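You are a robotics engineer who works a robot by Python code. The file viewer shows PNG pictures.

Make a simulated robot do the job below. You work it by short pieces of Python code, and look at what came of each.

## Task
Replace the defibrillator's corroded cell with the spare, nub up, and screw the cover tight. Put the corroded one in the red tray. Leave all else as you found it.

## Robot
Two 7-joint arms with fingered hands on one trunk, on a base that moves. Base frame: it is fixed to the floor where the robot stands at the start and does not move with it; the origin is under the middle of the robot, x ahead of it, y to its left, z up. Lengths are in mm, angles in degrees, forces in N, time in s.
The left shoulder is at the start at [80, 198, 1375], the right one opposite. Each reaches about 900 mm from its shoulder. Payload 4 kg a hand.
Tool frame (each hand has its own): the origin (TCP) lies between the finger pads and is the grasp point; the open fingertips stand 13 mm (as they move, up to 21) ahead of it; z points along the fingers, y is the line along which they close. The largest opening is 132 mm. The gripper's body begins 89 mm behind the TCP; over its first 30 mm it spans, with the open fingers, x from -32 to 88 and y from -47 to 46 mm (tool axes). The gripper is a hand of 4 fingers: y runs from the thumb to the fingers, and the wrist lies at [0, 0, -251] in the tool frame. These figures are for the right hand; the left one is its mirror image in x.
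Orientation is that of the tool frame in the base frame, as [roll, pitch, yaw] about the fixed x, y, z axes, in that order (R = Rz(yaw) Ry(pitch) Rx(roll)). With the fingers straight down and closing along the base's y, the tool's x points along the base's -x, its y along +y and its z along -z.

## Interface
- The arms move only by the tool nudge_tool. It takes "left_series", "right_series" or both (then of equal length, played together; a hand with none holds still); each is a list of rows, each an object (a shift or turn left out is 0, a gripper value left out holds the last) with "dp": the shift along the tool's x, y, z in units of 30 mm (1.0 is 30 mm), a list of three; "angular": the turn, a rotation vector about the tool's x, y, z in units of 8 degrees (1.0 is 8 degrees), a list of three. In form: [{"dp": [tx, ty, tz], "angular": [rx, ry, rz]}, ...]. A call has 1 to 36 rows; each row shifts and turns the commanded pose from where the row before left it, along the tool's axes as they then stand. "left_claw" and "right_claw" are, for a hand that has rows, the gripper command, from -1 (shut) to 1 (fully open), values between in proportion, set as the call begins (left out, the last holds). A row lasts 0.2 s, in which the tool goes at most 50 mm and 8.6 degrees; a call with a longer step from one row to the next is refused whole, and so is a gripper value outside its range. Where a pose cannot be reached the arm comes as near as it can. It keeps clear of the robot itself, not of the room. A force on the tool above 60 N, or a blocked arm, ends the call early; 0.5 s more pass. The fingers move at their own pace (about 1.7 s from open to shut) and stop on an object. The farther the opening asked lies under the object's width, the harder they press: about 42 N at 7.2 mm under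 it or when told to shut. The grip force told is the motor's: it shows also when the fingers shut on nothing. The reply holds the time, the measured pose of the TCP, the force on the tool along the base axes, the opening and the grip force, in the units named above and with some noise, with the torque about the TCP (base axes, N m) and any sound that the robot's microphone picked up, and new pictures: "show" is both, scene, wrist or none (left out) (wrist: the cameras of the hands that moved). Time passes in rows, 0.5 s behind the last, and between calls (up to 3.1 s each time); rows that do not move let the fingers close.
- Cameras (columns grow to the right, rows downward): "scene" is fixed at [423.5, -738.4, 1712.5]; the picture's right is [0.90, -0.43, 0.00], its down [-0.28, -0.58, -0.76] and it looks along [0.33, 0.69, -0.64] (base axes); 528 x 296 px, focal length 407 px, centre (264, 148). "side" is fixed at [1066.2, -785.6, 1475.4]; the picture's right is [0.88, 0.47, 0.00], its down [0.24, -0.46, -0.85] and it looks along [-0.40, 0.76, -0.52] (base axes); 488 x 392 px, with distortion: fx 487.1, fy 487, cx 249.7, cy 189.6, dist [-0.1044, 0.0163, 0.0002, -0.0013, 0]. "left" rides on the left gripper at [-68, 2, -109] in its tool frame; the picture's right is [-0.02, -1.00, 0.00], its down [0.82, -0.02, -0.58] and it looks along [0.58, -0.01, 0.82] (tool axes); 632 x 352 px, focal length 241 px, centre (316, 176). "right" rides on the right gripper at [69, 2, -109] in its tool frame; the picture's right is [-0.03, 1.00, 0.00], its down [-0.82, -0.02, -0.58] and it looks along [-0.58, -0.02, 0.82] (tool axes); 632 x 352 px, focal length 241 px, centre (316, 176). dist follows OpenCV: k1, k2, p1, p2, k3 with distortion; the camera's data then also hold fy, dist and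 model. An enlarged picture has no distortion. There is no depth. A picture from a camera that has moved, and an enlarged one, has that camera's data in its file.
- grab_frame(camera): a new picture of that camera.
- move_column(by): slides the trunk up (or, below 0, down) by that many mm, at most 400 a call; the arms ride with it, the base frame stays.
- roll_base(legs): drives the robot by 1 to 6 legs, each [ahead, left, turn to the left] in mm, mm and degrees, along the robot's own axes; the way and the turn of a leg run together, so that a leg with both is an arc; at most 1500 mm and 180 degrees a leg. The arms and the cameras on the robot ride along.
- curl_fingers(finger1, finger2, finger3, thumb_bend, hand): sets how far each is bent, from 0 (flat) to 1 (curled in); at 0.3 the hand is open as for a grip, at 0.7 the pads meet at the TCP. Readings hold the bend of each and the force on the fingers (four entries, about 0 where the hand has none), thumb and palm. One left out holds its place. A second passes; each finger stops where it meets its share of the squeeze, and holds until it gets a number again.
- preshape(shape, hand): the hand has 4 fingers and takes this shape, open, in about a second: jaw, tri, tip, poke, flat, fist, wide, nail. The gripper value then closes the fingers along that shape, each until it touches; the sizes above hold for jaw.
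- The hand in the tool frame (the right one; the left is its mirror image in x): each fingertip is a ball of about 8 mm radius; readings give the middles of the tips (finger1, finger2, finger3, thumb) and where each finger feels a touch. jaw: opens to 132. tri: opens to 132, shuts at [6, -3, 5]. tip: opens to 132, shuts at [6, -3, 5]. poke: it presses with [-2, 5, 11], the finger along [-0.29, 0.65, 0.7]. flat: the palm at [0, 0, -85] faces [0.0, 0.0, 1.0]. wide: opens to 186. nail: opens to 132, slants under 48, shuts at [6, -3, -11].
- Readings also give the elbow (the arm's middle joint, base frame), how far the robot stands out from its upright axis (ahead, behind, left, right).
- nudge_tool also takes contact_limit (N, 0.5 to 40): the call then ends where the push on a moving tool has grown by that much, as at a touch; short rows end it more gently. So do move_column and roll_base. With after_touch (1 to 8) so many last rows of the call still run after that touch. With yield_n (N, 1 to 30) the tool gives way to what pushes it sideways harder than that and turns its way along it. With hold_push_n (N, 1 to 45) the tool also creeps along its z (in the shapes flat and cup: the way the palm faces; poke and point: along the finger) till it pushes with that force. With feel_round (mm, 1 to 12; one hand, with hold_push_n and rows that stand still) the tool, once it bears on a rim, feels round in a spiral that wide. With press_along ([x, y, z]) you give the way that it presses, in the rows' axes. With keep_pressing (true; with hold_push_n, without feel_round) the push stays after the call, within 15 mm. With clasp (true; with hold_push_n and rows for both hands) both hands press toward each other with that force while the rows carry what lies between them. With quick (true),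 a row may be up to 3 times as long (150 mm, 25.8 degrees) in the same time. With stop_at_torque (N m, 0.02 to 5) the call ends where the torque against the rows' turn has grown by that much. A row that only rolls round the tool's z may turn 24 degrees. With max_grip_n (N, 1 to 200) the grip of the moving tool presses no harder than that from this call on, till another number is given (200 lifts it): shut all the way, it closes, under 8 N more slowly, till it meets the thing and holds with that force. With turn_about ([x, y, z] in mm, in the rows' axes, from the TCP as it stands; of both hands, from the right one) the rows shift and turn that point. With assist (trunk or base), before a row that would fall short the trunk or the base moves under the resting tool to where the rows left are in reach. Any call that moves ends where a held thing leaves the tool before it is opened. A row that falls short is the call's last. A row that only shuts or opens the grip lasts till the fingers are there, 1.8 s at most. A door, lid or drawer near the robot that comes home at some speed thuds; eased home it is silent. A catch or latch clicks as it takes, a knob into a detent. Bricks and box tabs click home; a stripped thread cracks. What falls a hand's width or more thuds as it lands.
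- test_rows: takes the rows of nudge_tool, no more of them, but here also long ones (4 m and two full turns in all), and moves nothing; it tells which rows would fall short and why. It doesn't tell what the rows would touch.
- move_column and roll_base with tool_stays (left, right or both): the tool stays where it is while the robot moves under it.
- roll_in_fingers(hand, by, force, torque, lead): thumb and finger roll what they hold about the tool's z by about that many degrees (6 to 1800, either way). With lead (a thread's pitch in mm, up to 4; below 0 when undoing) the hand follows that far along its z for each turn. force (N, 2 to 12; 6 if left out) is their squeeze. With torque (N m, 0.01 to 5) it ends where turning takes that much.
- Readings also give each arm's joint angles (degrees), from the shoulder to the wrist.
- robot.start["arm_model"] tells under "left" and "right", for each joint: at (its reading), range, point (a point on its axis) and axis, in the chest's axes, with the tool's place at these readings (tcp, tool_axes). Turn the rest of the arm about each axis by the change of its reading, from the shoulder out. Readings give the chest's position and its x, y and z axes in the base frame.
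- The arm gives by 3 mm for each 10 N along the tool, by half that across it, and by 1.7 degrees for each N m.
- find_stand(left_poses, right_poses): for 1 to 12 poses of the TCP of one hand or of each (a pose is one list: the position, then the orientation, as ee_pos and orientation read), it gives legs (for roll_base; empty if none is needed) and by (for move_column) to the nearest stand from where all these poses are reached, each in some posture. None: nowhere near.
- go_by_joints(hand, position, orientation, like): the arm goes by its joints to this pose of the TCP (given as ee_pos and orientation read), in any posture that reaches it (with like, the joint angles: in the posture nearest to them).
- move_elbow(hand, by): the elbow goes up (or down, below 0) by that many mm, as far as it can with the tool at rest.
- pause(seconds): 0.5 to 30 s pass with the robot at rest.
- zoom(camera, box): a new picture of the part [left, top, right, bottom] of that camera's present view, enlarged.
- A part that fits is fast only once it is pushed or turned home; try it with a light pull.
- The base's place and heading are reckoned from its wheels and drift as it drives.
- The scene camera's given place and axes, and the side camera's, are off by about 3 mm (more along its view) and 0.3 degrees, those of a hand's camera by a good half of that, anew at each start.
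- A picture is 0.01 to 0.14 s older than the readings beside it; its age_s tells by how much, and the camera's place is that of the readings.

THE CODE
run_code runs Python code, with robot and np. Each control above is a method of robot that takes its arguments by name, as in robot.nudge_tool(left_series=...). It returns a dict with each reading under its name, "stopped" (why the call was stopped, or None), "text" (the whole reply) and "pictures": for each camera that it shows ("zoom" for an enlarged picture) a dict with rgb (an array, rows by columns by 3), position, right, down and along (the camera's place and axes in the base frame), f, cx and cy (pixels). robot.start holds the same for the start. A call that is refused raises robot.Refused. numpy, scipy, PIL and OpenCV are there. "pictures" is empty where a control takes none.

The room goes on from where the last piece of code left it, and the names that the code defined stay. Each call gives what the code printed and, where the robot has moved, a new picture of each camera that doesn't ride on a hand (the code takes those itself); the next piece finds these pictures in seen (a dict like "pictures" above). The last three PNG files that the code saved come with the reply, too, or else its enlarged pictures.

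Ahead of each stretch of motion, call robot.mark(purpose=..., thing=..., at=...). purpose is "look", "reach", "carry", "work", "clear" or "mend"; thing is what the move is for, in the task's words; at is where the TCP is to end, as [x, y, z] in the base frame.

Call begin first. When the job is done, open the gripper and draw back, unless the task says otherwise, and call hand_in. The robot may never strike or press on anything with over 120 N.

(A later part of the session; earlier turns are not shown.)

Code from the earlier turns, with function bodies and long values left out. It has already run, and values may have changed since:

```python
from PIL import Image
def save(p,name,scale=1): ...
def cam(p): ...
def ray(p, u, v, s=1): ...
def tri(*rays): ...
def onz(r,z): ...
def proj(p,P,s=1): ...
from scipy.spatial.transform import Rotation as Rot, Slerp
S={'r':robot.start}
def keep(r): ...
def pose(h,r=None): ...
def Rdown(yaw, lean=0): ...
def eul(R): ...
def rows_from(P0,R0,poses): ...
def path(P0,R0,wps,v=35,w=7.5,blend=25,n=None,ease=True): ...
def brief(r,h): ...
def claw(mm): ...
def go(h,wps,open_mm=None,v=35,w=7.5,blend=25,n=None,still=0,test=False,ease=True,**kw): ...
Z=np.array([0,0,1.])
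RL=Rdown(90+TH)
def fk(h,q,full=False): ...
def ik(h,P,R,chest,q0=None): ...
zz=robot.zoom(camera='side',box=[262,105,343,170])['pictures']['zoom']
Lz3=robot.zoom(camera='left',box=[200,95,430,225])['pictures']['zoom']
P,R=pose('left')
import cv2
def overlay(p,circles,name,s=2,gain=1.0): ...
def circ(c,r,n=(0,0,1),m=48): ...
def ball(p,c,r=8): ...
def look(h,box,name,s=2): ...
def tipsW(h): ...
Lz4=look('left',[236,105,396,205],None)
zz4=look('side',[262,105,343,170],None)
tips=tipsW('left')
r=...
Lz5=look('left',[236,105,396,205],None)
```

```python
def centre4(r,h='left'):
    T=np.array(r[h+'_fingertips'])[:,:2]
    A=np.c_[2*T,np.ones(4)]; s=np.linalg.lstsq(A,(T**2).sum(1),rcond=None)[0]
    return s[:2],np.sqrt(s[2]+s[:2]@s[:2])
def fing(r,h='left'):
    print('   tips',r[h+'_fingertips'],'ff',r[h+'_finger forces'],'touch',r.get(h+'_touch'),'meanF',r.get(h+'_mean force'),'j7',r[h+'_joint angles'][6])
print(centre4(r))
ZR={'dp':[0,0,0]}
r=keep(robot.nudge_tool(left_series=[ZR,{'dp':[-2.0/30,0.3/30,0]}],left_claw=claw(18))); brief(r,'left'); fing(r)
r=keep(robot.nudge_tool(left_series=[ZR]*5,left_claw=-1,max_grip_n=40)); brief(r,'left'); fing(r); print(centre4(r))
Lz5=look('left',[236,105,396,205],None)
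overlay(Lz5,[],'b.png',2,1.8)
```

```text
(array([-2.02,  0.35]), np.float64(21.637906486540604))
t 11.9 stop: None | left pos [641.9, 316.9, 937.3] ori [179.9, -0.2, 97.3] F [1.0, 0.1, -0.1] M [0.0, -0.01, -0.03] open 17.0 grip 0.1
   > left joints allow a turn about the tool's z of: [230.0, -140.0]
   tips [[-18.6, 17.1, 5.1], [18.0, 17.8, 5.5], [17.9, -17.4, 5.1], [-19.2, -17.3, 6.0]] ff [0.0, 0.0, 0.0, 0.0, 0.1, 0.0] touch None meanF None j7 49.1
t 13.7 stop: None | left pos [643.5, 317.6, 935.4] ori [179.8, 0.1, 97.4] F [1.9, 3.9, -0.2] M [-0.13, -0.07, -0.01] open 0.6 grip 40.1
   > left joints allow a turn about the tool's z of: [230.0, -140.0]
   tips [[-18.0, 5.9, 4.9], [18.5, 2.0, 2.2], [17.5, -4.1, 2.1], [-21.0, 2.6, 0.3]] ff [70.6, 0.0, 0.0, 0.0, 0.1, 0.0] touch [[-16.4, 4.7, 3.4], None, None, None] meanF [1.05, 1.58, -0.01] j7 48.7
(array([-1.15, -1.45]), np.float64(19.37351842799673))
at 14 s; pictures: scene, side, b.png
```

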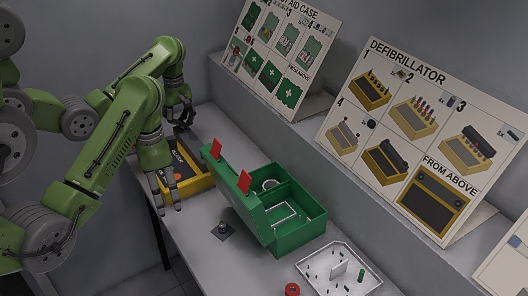

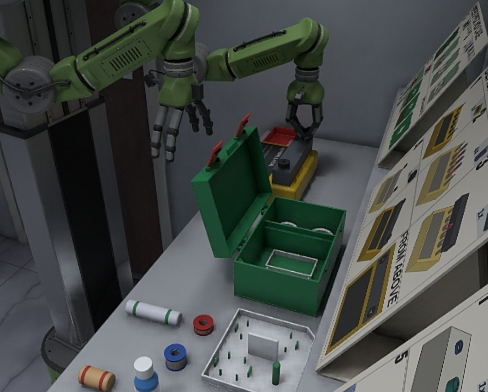

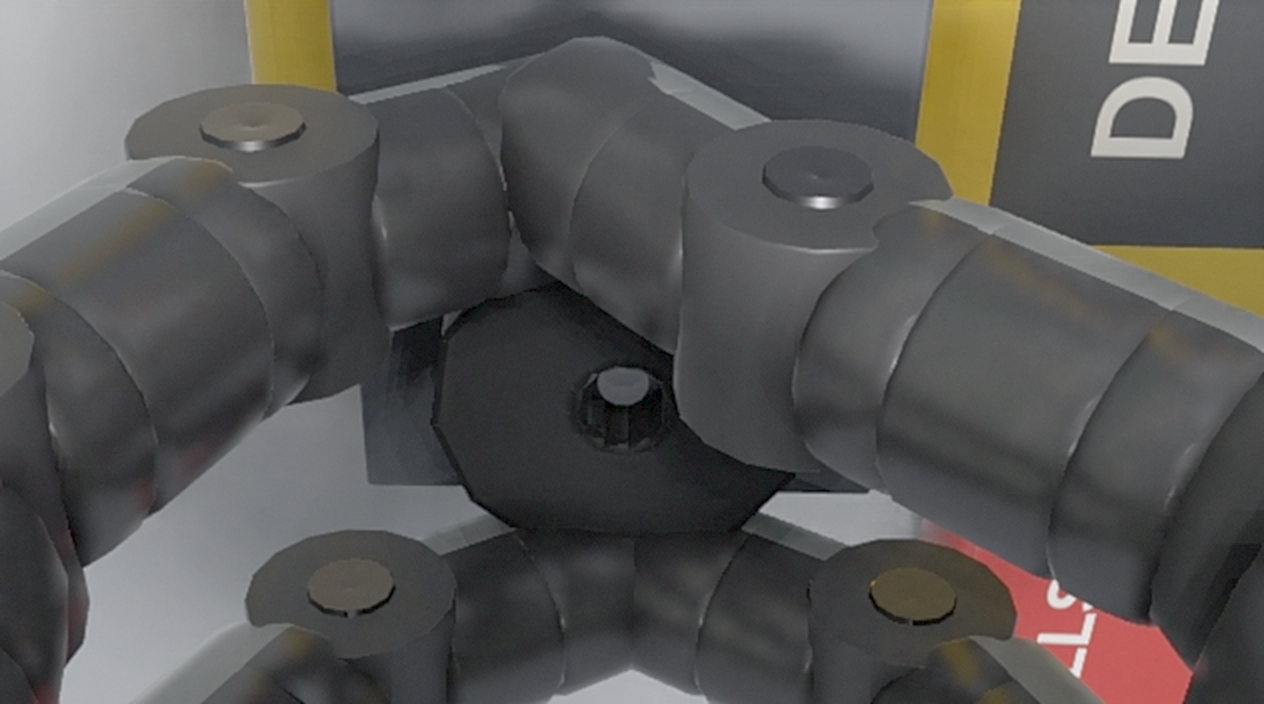

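```python
zz5=look('side',[262,105,343,170],None); overlay(zz5,[],'a.png',2,1.8)
robot.mark(purpose='mend',thing="open the fingers that slid past the far knob nut",at=[641.9,316.9,937.])
r=keep(robot.nudge_tool(left_series=[ZR]*3,left_claw=claw(44))); print(r['text'])
Lz6=look('left',[236,105,396,205],None)
overlay(Lz6,[(ball(Lz6,t),(0,255,0)) for t in tipsW('left')],'b.png',2,1.8)
zz6=look('side',[262,105,343,170],None); overlay(zz6,[],'c.png',2,1.8)
```

```text
t: 15.2
left_ee_pos: [642.0, 315.6, 937.3]
left_orientation: [179.9, -0.3, 97.3]
left_contact_force: [0.2, 0.6, -0.1]
left_mean force: [0.68, 1.28, -1.97]
left_moment: [0.02, 0.0, 0.01]
left_opening: 44.0
left_finger_force: 0.1
left_shape: tip
left_bend: [0.56, 0.57, 0.56, 0.57]
left_finger forces: [0.1, 0.0, 0.1, 0.0, 0.0, 0.0]
left_fingertips: [[-18.1, 30.8, 5.5], [16.8, 30.2, 4.8], [17.1, -31.1, 5.2], [-19.1, -29.7, 5.0]]
left_joint angles: [17.8, -12.3, 50.6, 74.2, 59.3, -147.2, 49.1]
left_elbow: [357.0, 225.9, 1106.9]
right_ee_pos: [502.7, -27.2, 1025.2]
right_orientation: [-179.9, -0.1, 179.9]
right_contact_force: [-0.8, 0.3, 0.8]
right_mean force: [-0.04, 0.11, -0.05]
right_moment: [0.0, -0.02, 0.03]
right_opening: 132.1
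right_finger_force: 0.1
right_shape: jaw
right_bend: [0.3, 0.3, 0.3, 0.3]
right_finger forces: [0.0, 0.0, 0.0, 0.0, 0.0, 0.0]
right_fingertips: [[17.7, 74.3, 5.1], [-18.9, 73.3, 4.5], [-17.3, -73.6, 5.0], [18.1, -74.0, 5.6]]
right_joint angles: [-36.1, -50.3, 90.0, 78.2, 106.3, 163.3, 52.4]
right_elbow: [266.3, -193.6, 1163.6]
left joints allow a turn about the tool's z of: [230.0, -140.0]
trunk travel left (down, up): [-786.0, 54.0]
robot x, y, heading: [187.0, -4.9, -0.1]
stands out: [524.0, 275.0, 379.0, 355.0]
chest position: [186.9, -0.9, 1378.8]
chest axes: [[1.0, -0.0035, -0.0011], [0.0035, 1.0, -0.0004], [0.0011, 0.0004, 1.0]]
at 15 s; pictures: scene, side, a.png, b.png, c.png
```

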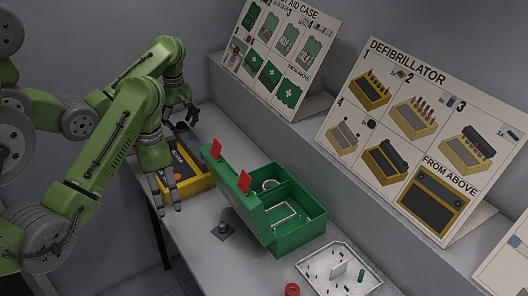

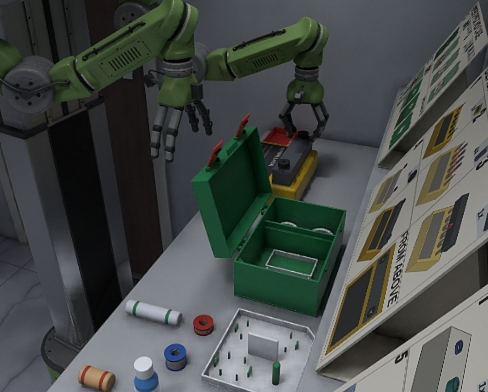

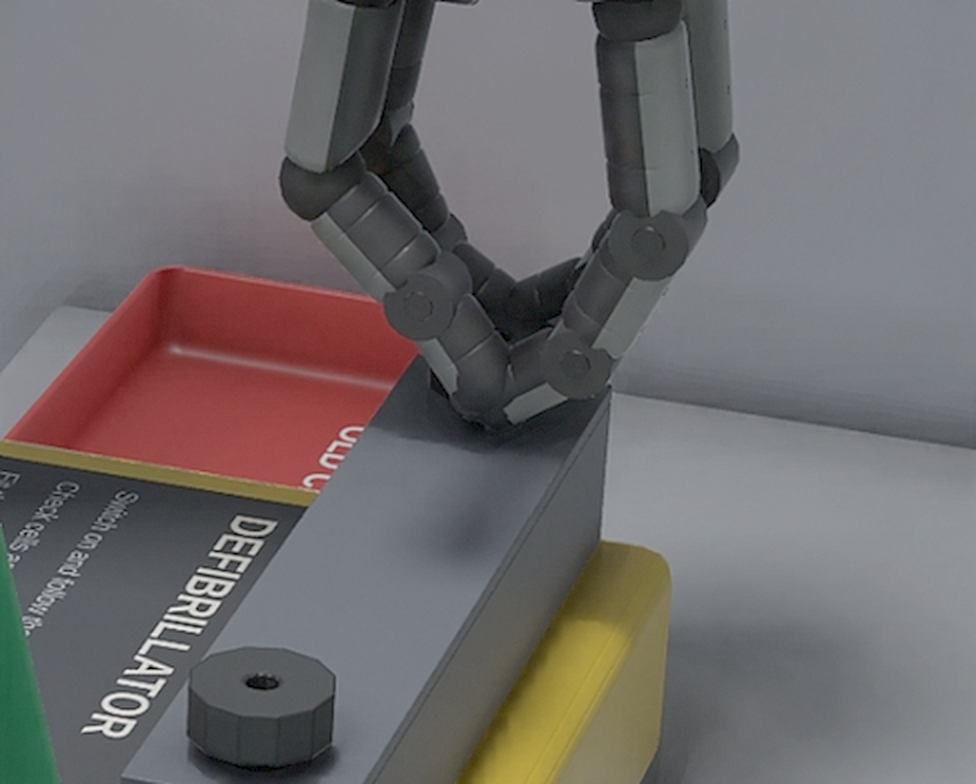

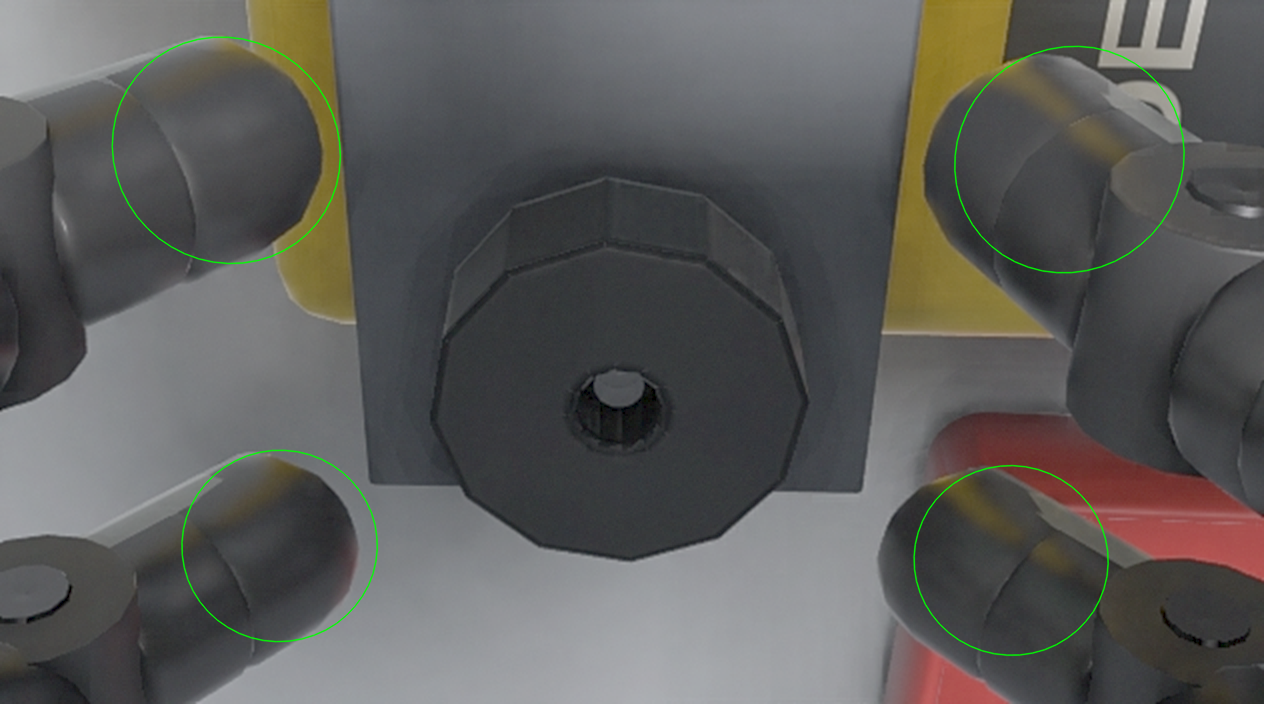

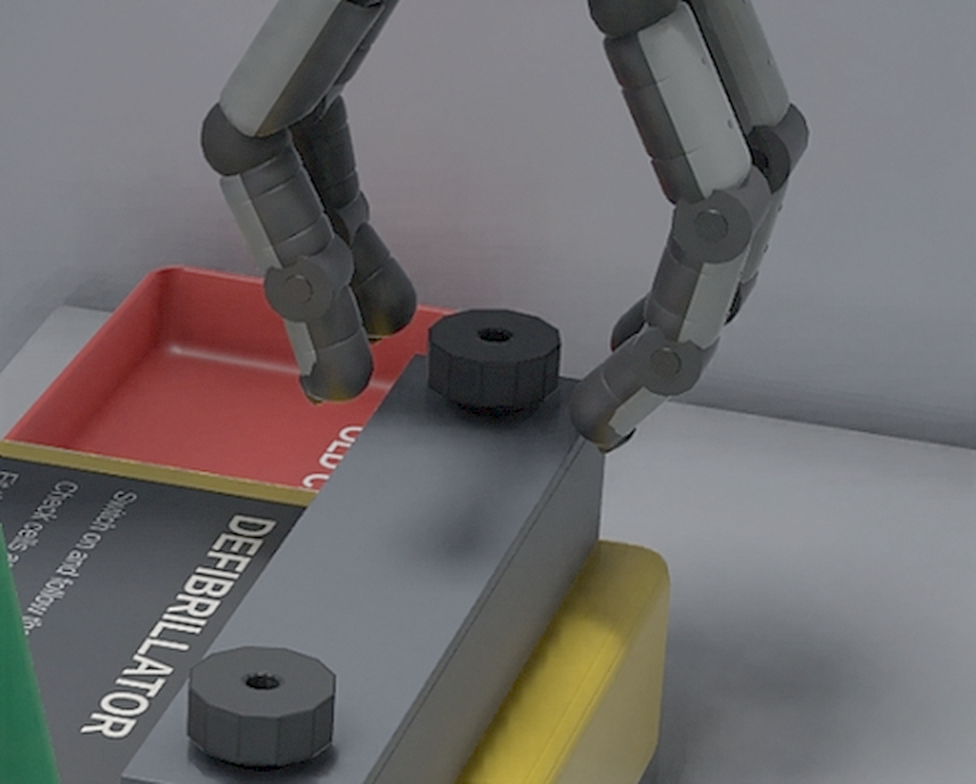

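```python
robot.mark(purpose='mend',thing="pinch the far knob nut between thumb and first finger",at=[639.8,334.3,935.4])
r=keep(robot.nudge_tool(left_series=[{'dp':[5/30,0,0]},{'dp':[9/30,0,1/30]},{'dp':[4.7/30,0.15/30,0.9/30]}],left_claw=claw(38))); brief(r,'left')
Lz7=look('left',[236,75,396,175],None)
overlay(Lz7,[(ball(Lz7,t),(0,255,0)) for t in tipsW('left')],'a.png',2,1.8)
r=keep(robot.nudge_tool(left_series=[ZR]*5,left_claw=claw(20),max_grip_n=16)); brief(r,'left'); fing(r)
Lz8=look('left',[236,75,396,175],None)
overlay(Lz8,[(ball(Lz8,t),(0,255,0)) for t in tipsW('left')],'b.png',2,1.8)
zz8=look('side',[262,105,343,170],None); overlay(zz8,[],'c.png',2,1.8)
```

```text
t 16.3 stop: None | left pos [639.8, 334.2, 935.2] ori [179.9, -0.2, 97.3] F [0.2, -0.2, 0.1] M [0.01, 0.01, 0.02] open 37.0 grip 0.1
   > left joints allow a turn about the tool's z of: [230.0, -140.0]
t 18.4 stop: None | left pos [639.6, 334.1, 935.4] ori [179.9, -0.3, 97.2] F [-1.7, -0.9, -0.1] M [-0.01, 0.03, -0.02] open 19.8 grip 5.1
   > left joints allow a turn about the tool's z of: [230.0, -140.0]
   tips [[-18.5, 20.2, 4.5], [18.1, 6.0, 1.1], [17.5, -7.6, 2.6], [-18.9, -19.7, 6.1]] ff [7.5, 0.0, 0.1, 0.0, 8.6, 0.0] touch [[-18.4, 15.5, 5.2], None, None, [-19.6, -14.8, 5.8]] meanF [-0.78, -0.03, 0.07] j7 45.8
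at 18 s; pictures: scene, side, a.png, b.png, c.png
```

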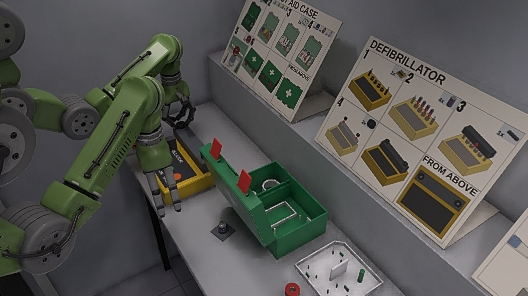

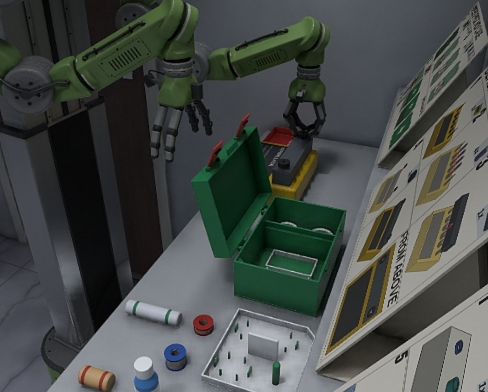

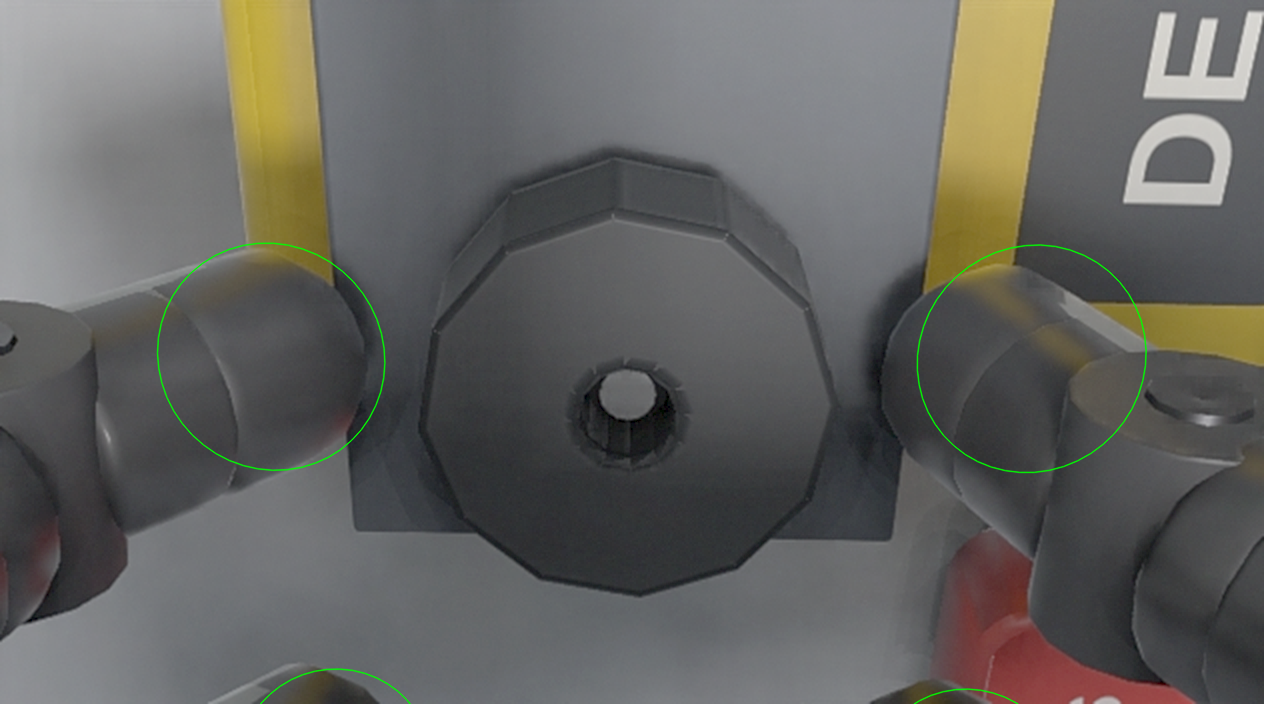

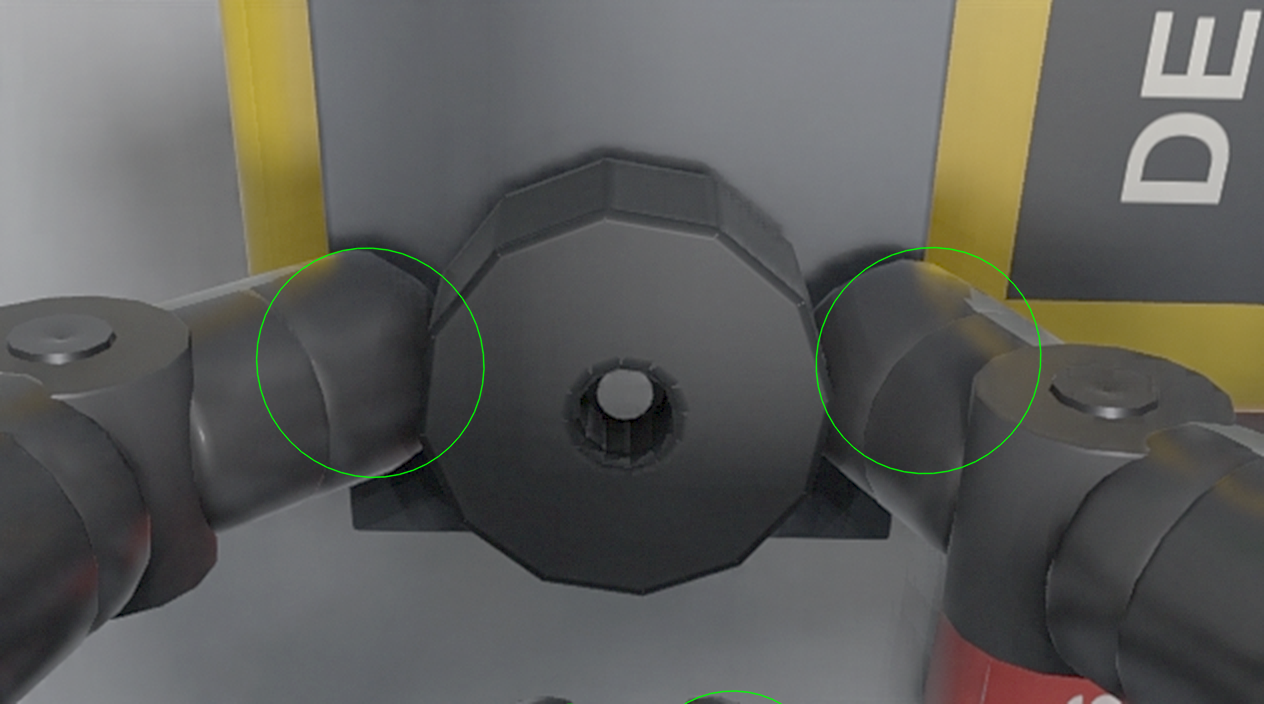

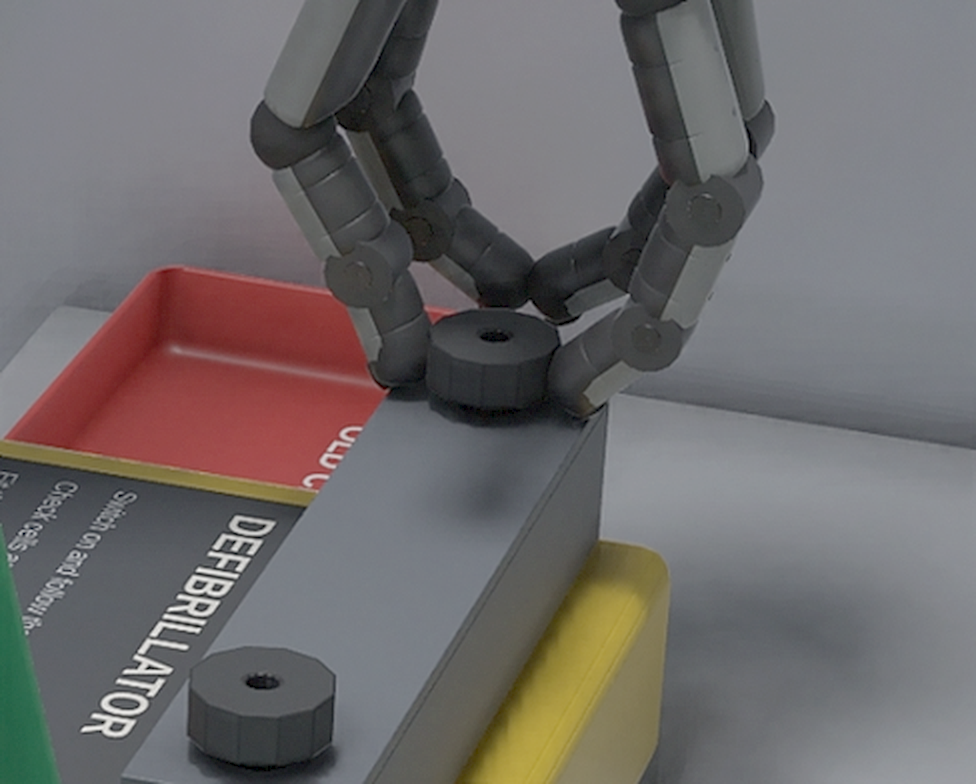

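```python
AX=[-18.7,0.2,0]
def spin(deg,step=20,dz=0,**kw):
    n=max(1,int(np.ceil(abs(deg)/step)))
    rows=[{'dp':[0,0,dz/n/30],'angular':[0,0,deg/n/8]} for i in range(n)]
    r=keep(robot.nudge_tool(left_series=rows,turn_about=AX,**kw)); brief(r,'left'); fing(r)
    P,R=pose('left'); print('   axis at',P+R.apply(AX))
    return r
P,R=pose('left'); print(P+R.apply(AX))
robot.mark(purpose='work',thing="unscrew the far knob nut",at=[659.,312.,935.5])
try:
    r=spin(-110,step=14,stop_at_torque=0.35)
except robot.Refused as e:
    print('refused',e); r=spin(-110,step=8.5,stop_at_torque=0.35)
Lz9=look('left',[236,75,396,175],None); overlay(Lz9,[],'b.png',2,1.8)
zz9=look('side',[262,105,343,170],None); overlay(zz9,[],'c.png',2,1.8)
```

```text
[642.14 315.57 935.3 ]
refused row 1 steps farther than a row can; nothing moved
t 21.5 stop: None | left pos [628.5, 308.1, 933.9] ori [179.8, -0.1, -152.7] F [0.7, 1.3, 1.4] M [0.02, -0.02, -0.02] open 21.6 grip 6.7
   > left joints allow a turn about the tool's z of: [340.0, -30.0]
   tips [[-18.1, 22.6, 4.5], [18.5, 11.4, 2.6], [18.4, -13.7, 3.0], [-18.1, -20.6, 4.3]] ff [4.6, 0.1, 0.0, 0.0, 3.9, 0.0] touch [[-16.9, 15.6, 4.4], None, None, [-17.3, -14.0, 6.1]] meanF None j7 149.6
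   axis at [645.03 316.85 933.87]
at 21 s; pictures: scene, side, b.png, c.png
```

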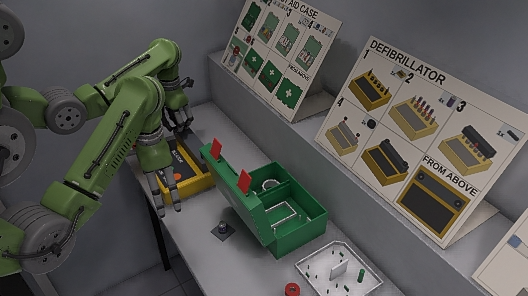

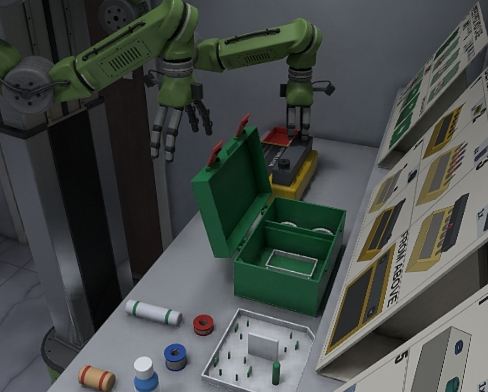

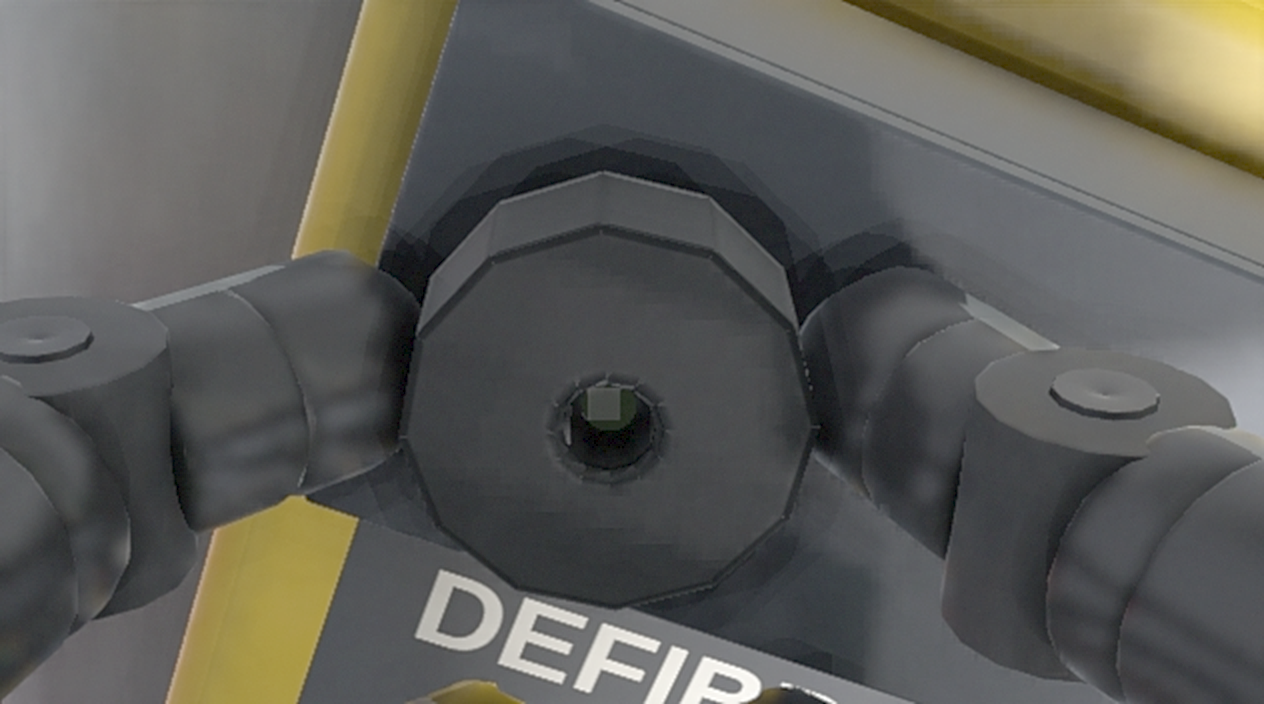

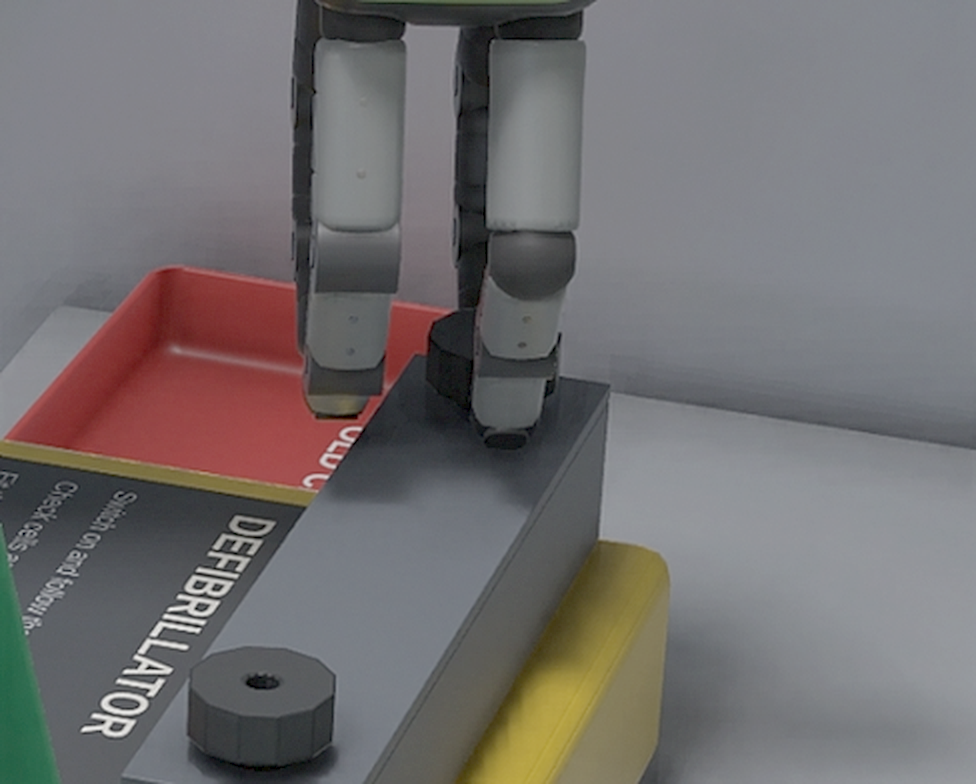

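```python
robot.mark(purpose='work',thing="unscrew the far knob nut",at=[628.5,308.1,934.])
r=keep(robot.roll_in_fingers(hand='left',by=-45,lead=-1.0,force=6)); brief(r,'left'); fing(r)
P,R=pose('left'); print('   axis at',P+R.apply(AX))
print([k for k in r.keys() if not k.startswith('right')])
Lz10=look('left',[236,75,396,175],None); overlay(Lz10,[],'b.png',2,1.8)
zz10=look('side',[262,105,343,170],None); overlay(zz10,[],'c.png',2,1.8)
```

```text
t 42.5 stop: None | left pos [627.5, 309.7, 936.5] ori [179.4, -0.8, -142.8] F [2.8, -2.1, -0.7] M [0.0, -0.03, -0.02] open 31.6 grip 0.1
   > fingers rolled: -45.0
   > strokes: 2
   tips [[-17.8, 23.8, 4.8], [18.0, 23.4, 5.0], [17.7, -23.0, 5.2], [-17.5, -23.8, 5.2]] ff [0.0, 0.1, 0.0, 0.0, 2.4, 0.1] touch [None, None, None, [-17.2, -18.1, 5.9]] meanF [1.73, -1.14, 0.12] j7 155.6
   axis at [642.27 321.16 936.24]
['stopped', 'text', 't', 'left_ee_pos', 'left_orientation', 'left_contact_force', 'left_mean force', 'left_moment', 'left_opening', 'left_finger_force', 'left_shape', 'left_bend', 'left_finger forces', 'left_fingertips', 'left_touch', 'left_joint angles', 'left_elbow', 'trunk travel left (down, up)', 'robot x, y, heading', 'stands out', 'chest position', 'chest axes', 'fingers rolled', 'strokes', 'pictures']
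at 43 s; pictures: scene, side, b.png, c.png
```

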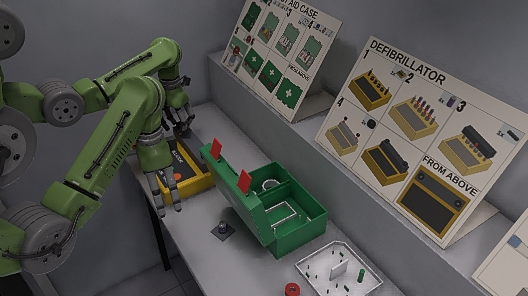

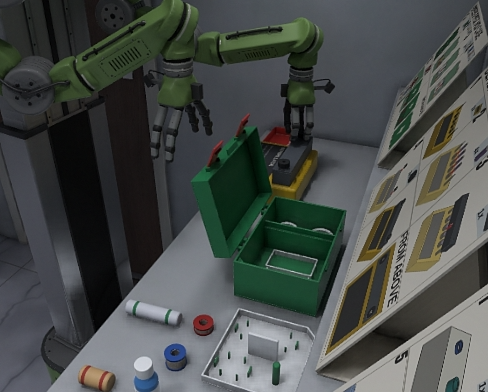

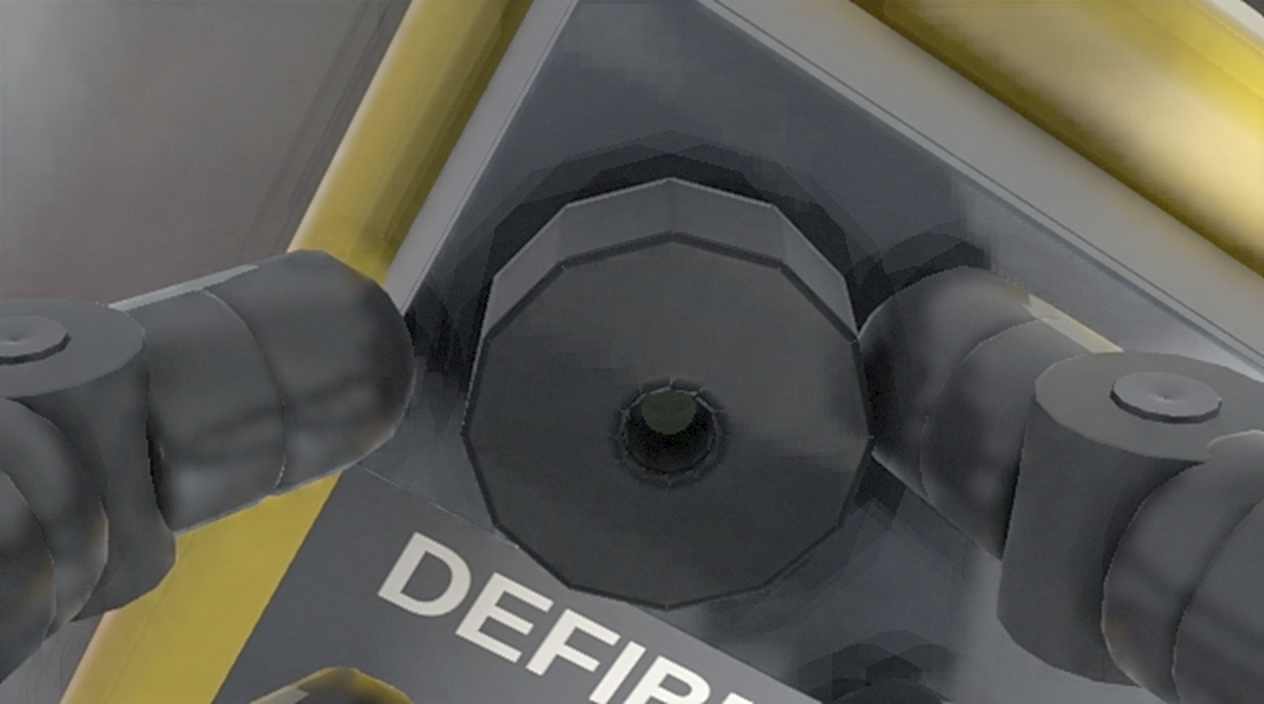

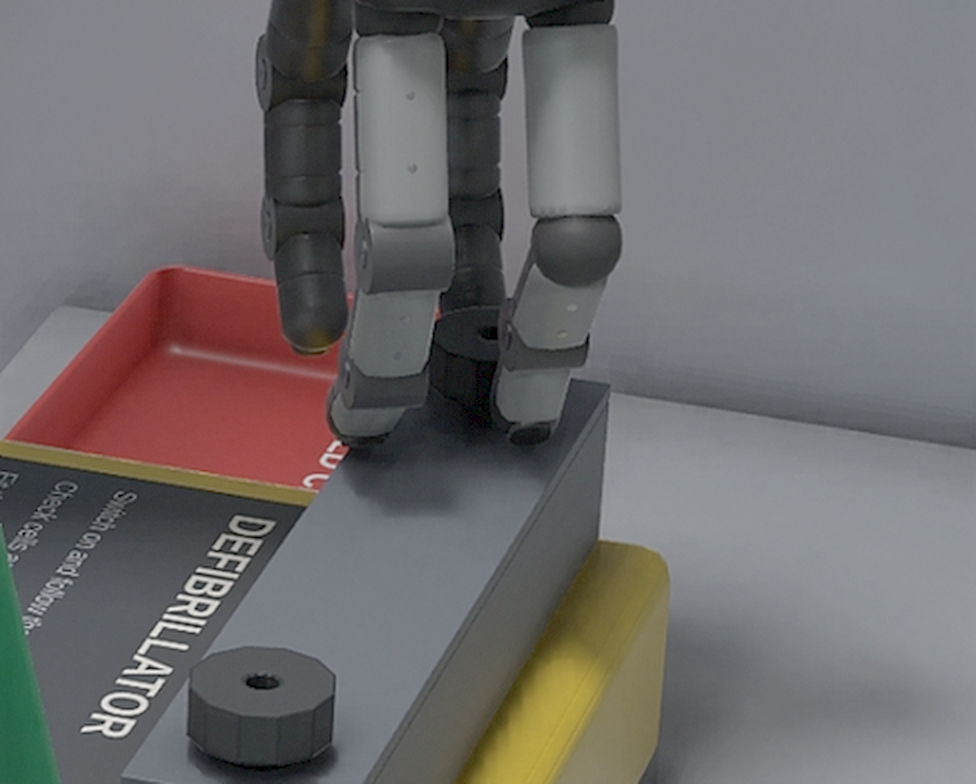

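```python
from scipy.ndimage import gaussian_filter, map_coordinates
from scipy.optimize import minimize
# mean camera mount in the tool frame
def mount(p,h):
    P,R=p['pose'][h]; return R.inv().apply(np.array(p['position'])-P),[R.inv().apply(p[k]) for k in('right','down','along')]
Ms=[mount(p,'left') for p in (Lz4,Lz6,Lz7,Lz8,Lz9,Lz10)]
for m in Ms: print(m[0],np.round(m[1][0],4).tolist(),np.round(m[1][2],4).tolist())
MT={'left':dict(position=np.mean([m[0] for m in Ms],0),right=np.mean([m[1][0] for m in Ms],0),down=np.mean([m[1][1] for m in Ms],0),along=np.mean([m[1][2] for m in Ms],0))}
CORR={'left':np.array([0.,0,0]),'right':np.array([0.,0,0])}
def tcam(p,h='left'):
    q=dict(p); q.update(MT[h]); q['position']=MT[h]['position']+CORR[h]; return q
def projs(p,X,s=1):
    q=np.atleast_2d(X)-np.array(p['position']); zc=q@np.array(p['along'])
    return np.c_[(p['cx']+p['f']*(q@np.array(p['right']))/zc+0.5)*s-0.5,(p['cy']+p['f']*(q@np.array(p['down']))/zc+0.5)*s-0.5]
def gon(x,R=14.65,m=6):
    a=np.radians(x[3])+np.arange(13)*np.pi/6; Vv=np.c_[x[0]+R*np.cos(a),x[1]+R*np.sin(a),np.full(13,x[2])]
    t=(np.arange(m)+.5)/m
    return Vv[:12],np.concatenate([Vv[i]+np.outer(t,Vv[i+1]-Vv[i]) for i in range(12)])
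def fitknob(p,x0=(-18.7,0,-1),name=None,rng=5,zr=2):
    c=tcam(p); g=np.log(p['rgb'].astype(float).mean(2)+8)
    best=None
    def mk(sig):
        G=gaussian_filter(g,0.7); gy,gx=np.gradient(G); M=np.minimum(np.hypot(gx,gy),0.04); return gaussian_filter(M,sig)
    M1,M2=mk(2.0),mk(0.9)
    def sc(x,M):
        q=projs(c,gon(x)[1]); return -map_coordinates(M,[q[:,1],q[:,0]],order=1,mode='nearest').mean()
    cand=[]
    for dx in np.arange(-rng,rng+.1,.5):
        for dy in np.arange(-rng,rng+.1,.5):
            for dz in (-zr,0,zr):
                x=[x0[0]+dx,x0[1]+dy,x0[2]+dz,0]; cand.append((sc(x,M1),x))
    cand.sort(key=lambda t:t[0])
    for _,x in cand[:4]:
        for ph in (0,10,20):
            x=np.array(list(x[:3])+[ph],float)
            o=minimize(sc,x,args=(M2,),method='Nelder-Mead',options=dict(initial_simplex=np.vstack([x,x+np.diag([.4,.4,1,4])]),xatol=.02,fatol=1e-6))
            if best is None or o.fun<best.fun: best=o
    x=best.x; x[3]%=30
    if name: overlay(c,[(gon(x)[0],(255,255,0))],name,2,1.8)
    return x
for nm,p,x0 in (('Lz4',Lz4,(-2,0,2)),('Lz6',Lz6,(0,0,2)),('Lz7',Lz7,(-18.7,0,0)),('Lz8',Lz8,(-18.7,0,0)),('Lz9',Lz9,(-18.7,0,0)),('Lz10',Lz10,(-18.7,0,0))):
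    x=fitknob(p,x0,name={'Lz8':'a.png','Lz9':'b.png','Lz10':'c.png'}.get(nm)); P,R=p['pose']['left']; print(nm,x,P+R.apply(x[:3]))
```

```text
[ -69.18    1.57 -108.74] [-0.0244, -0.9997, 0.0018] [0.5776, -0.0126, 0.8162]
[ -68.82    2.79 -109.16] [-0.0245, -0.9997, 0.0003] [0.5759, -0.0139, 0.8174]
[ -68.44    3.07 -108.63] [-0.0243, -0.9998, -0.0032] [0.5767, -0.0167, 0.8168]
[ -68.45    3.16 -108.75] [-0.0248, -0.9997, -0.0032] [0.576, -0.0168, 0.8172]
[ -67.89    0.81 -109.32] [-0.0246, -0.9998, 0.001] [0.5784, -0.0135, 0.8157]
[ -67.75    0.92 -108.55] [-0.0246, -0.9997, -0.0007] [0.576, -0.0147, 0.8173]
Lz4 [-0.    1.81  4.66 28.94] [643.9  319.15 933.14]
Lz6 [ 2.87  1.57  3.91 25.36] [643.19 318.67 933.41]
Lz7 [-15.25   1.05   3.2   24.92] [642.78 319.21 931.95]
Lz8 [-15.19   1.22   3.43  23.4 ] [642.72 319.2  931.89]
Lz9 [-16.23   2.43  -1.04  27.71] [641.81 317.7  934.92]
Lz10 [-14.92  -1.7    1.32  27.66] [640.39 317.37 934.96]
at 43 s; pictures: a.png, b.png, c.png
```

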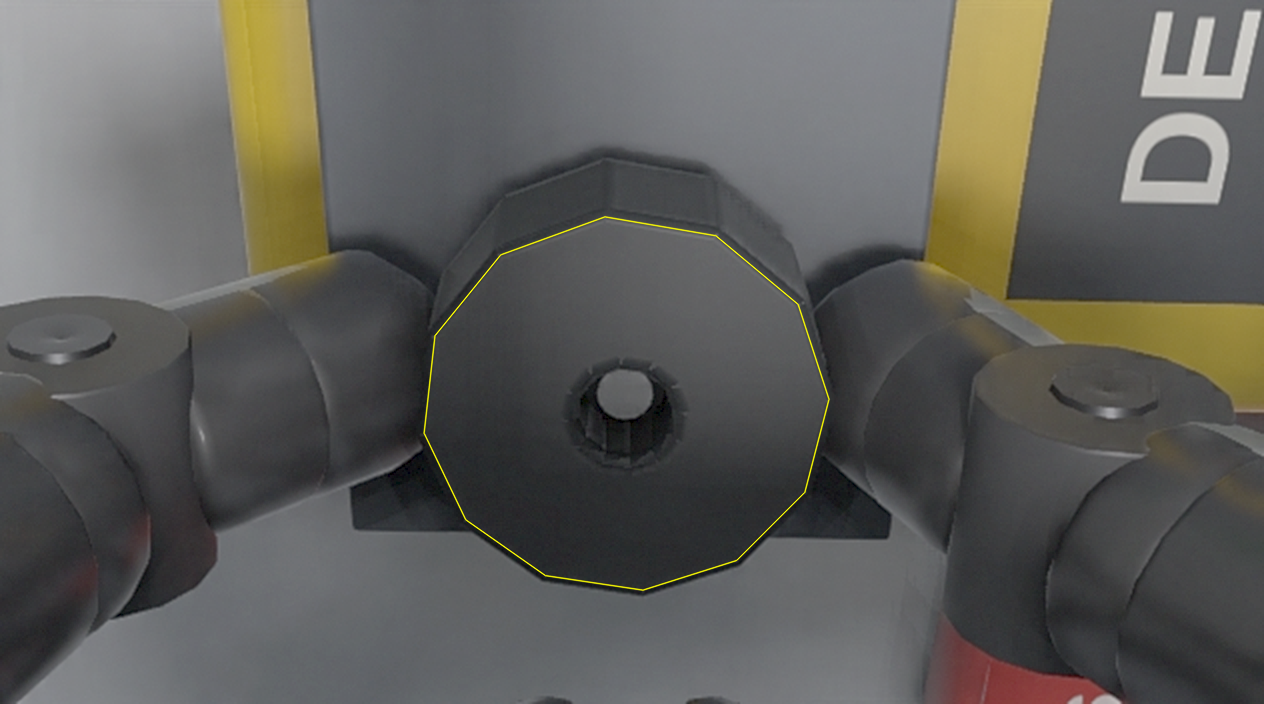

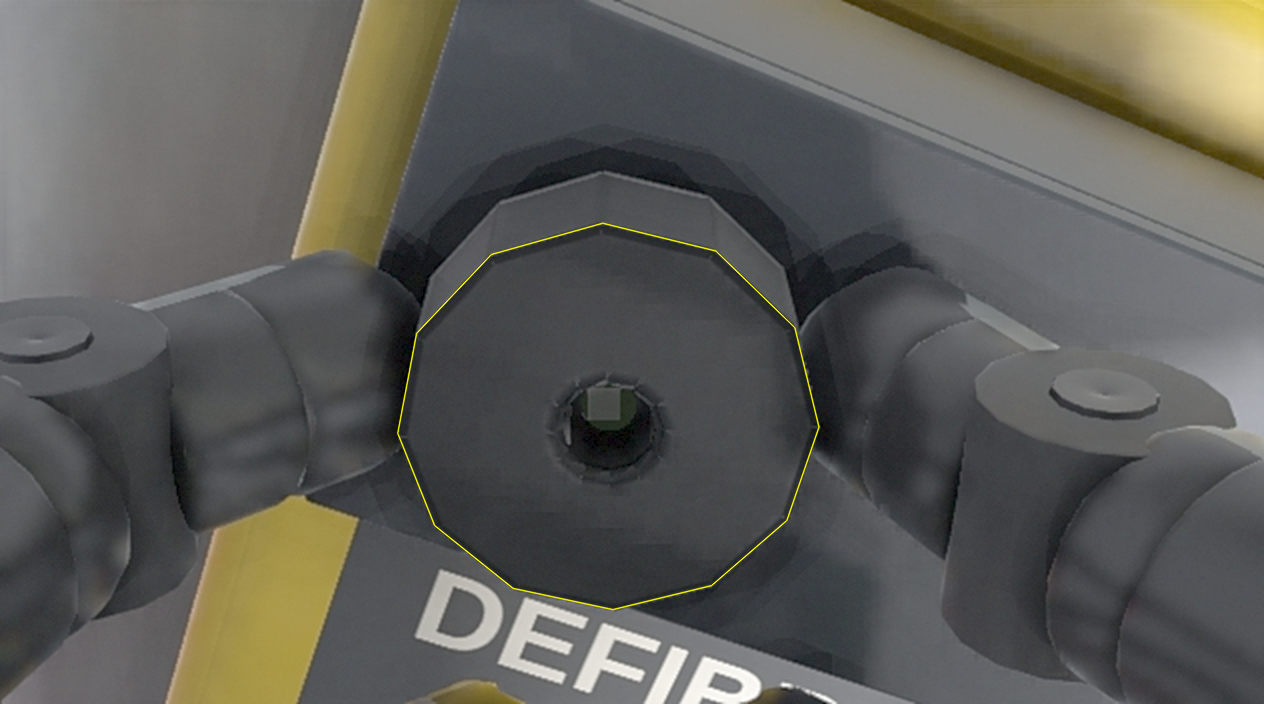

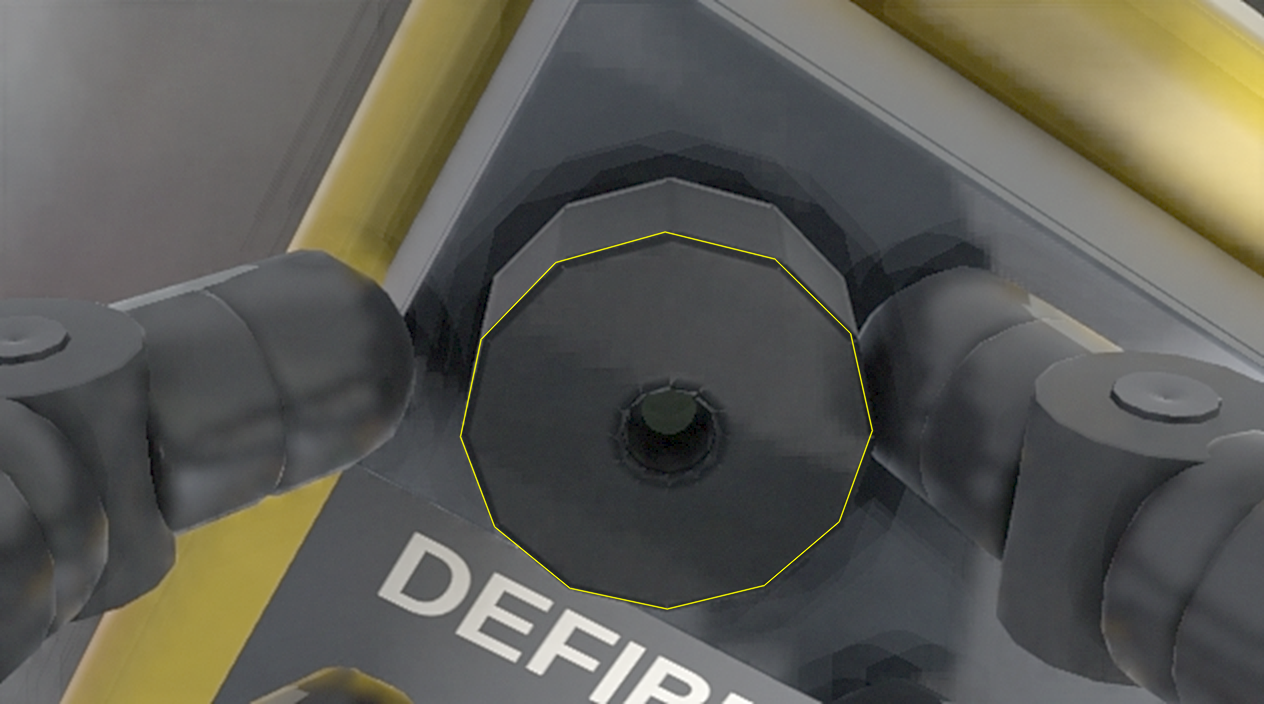

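```python
MT['left']['position']=np.array([-68.4,2.0,-108.8])
CORR['left']=np.zeros(3)
c=tcam(Lz4)   # same zoom box as the picture with four touching tips
raw=onz(ray(c,617,385,2),1.5); print(raw)
CORR['left']=np.array([-1.9,0.3,1.5])-raw; print(CORR)
def knob_xy(p,zt,x0=(-18.7,0),name=None):
    x=fitknob(p,(x0[0],x0[1],zt),name=name); c=tcam(p); u=projs(c,x[:3])[0]
    return onz(ray(c,u[0],u[1]),zt),x[3],x[2]
for nm,p,zt,x0 in (('Lz4',Lz4,2.3,(-2,0)),('Lz6',Lz6,1.8,(0,0)),('Lz8',Lz8,-0.1,(-18.7,0)),('Lz9',Lz9,-1.5,(-18.7,0)),('Lz10',Lz10,0,(-18.7,0))):
    k,ph,zf=knob_xy(p,zt,x0); P,R=p['pose']['left']
    Pc=np.array(p['position'])-R.apply(MT['left']['position'])
    print(nm,k,round(ph,1),round(zf,1),P+R.apply(k),Pc+R.apply(k))
```

```text
[-1.18  1.45  1.5 ]
{'left': array([-0.72, -1.15, -0.  ]), 'right': array([0., 0., 0.])}
Lz4 [-2.15  0.61  2.3 ] 29.0 4.7 [642.98 316.86 935.49] [642.66 316.03 935.43]
Lz6 [0.81 0.37 1.8 ] 25.4 4.0 [642.27 316.46 935.5 ] [643.11 316.14 935.86]
Lz8 [-17.41  -0.03  -0.1 ] 21.5 2.3 [641.75 316.83 935.41] [642.91 316.92 935.37]
Lz9 [-17.17   1.22  -1.5 ] 27.7 -1.0 [643.2  317.05 935.37] [643.3  315.76 935.89]
Lz10 [-16.28  -2.86   0.  ] 27.6 1.3 [642.2  317.26 936.24] [642.33 316.01 935.99]
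at 43 s; pictures: none, as the robot has not moved
```

```python
AX=np.array([-18.2,0,0])
def yaw_of(R): x=R.apply([1,0,0]); return np.degrees(np.arctan2(x[1],x[0]))
def orbit(deg,shift=(0,0,0),step=18,dz_end=0,level=True,first=0.0,still=0,test=False,**kw):
    """turn about the pinch axis; deg>0 clockwise from above. shift (base mm) of the axis is spread over the turn, the share 'first' early"""
    P0,R0=pose('left'); A0=P0+R0.apply(AX); y0=yaw_of(R0)
    tilt=(R0*Rdown(y0).inv()).as_rotvec()
    n=int(np.ceil(abs(deg)/step))+(1 if abs(deg)>2*step else 0); wt=np.ones(n)
    if n>3: wt[0]=wt[-1]=0.5
    s=np.cumsum(wt)/wt.sum(); poses=[]
    for i,f in enumerate(s):
        g=first*min(1,(i+1)/2)+(1-first)*f
        R=Rot.from_rotvec(tilt*((1-min(1,(i+1)/3)) if level else 1))*Rdown(y0-deg*f)
        A=A0+np.array(shift)*g+Z*dz_end*max(0,(i+1-(n-3))/3)
        poses.append((A-R.apply(AX),R))
    rows=rows_from(P0,R0,poses)+[ZR]*still
    if test: print(robot.test_rows(left_series=rows)['text']); return
    if step>8.6: kw['quick']=True
    r=keep(robot.nudge_tool(left_series=rows,**kw)); brief(r,'left'); fing(r)
    P,R=pose('left'); print('   axis at',P+R.apply(AX),'yaw',round(yaw_of(R),1))
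    return r
KB=[236,75,396,175]
K1=np.array([642.6,316.4,936.0])
P,R=pose('left'); sh=K1-(P+R.apply(AX)); sh[2]=-0.3; print(sh)
orbit(312,sh,first=1,test=True)
```

```text
[ 0.6 -4.3 -0.3]
every row is in reach
left fingertips at the last pose, as now bent (base frame): [[618.0, 319.0, 931.0], [616.0, 283.0, 931.0], [662.0, 280.0, 931.0], [666.0, 315.0, 931.0]]
at 43 s; pictures: scene, side
```

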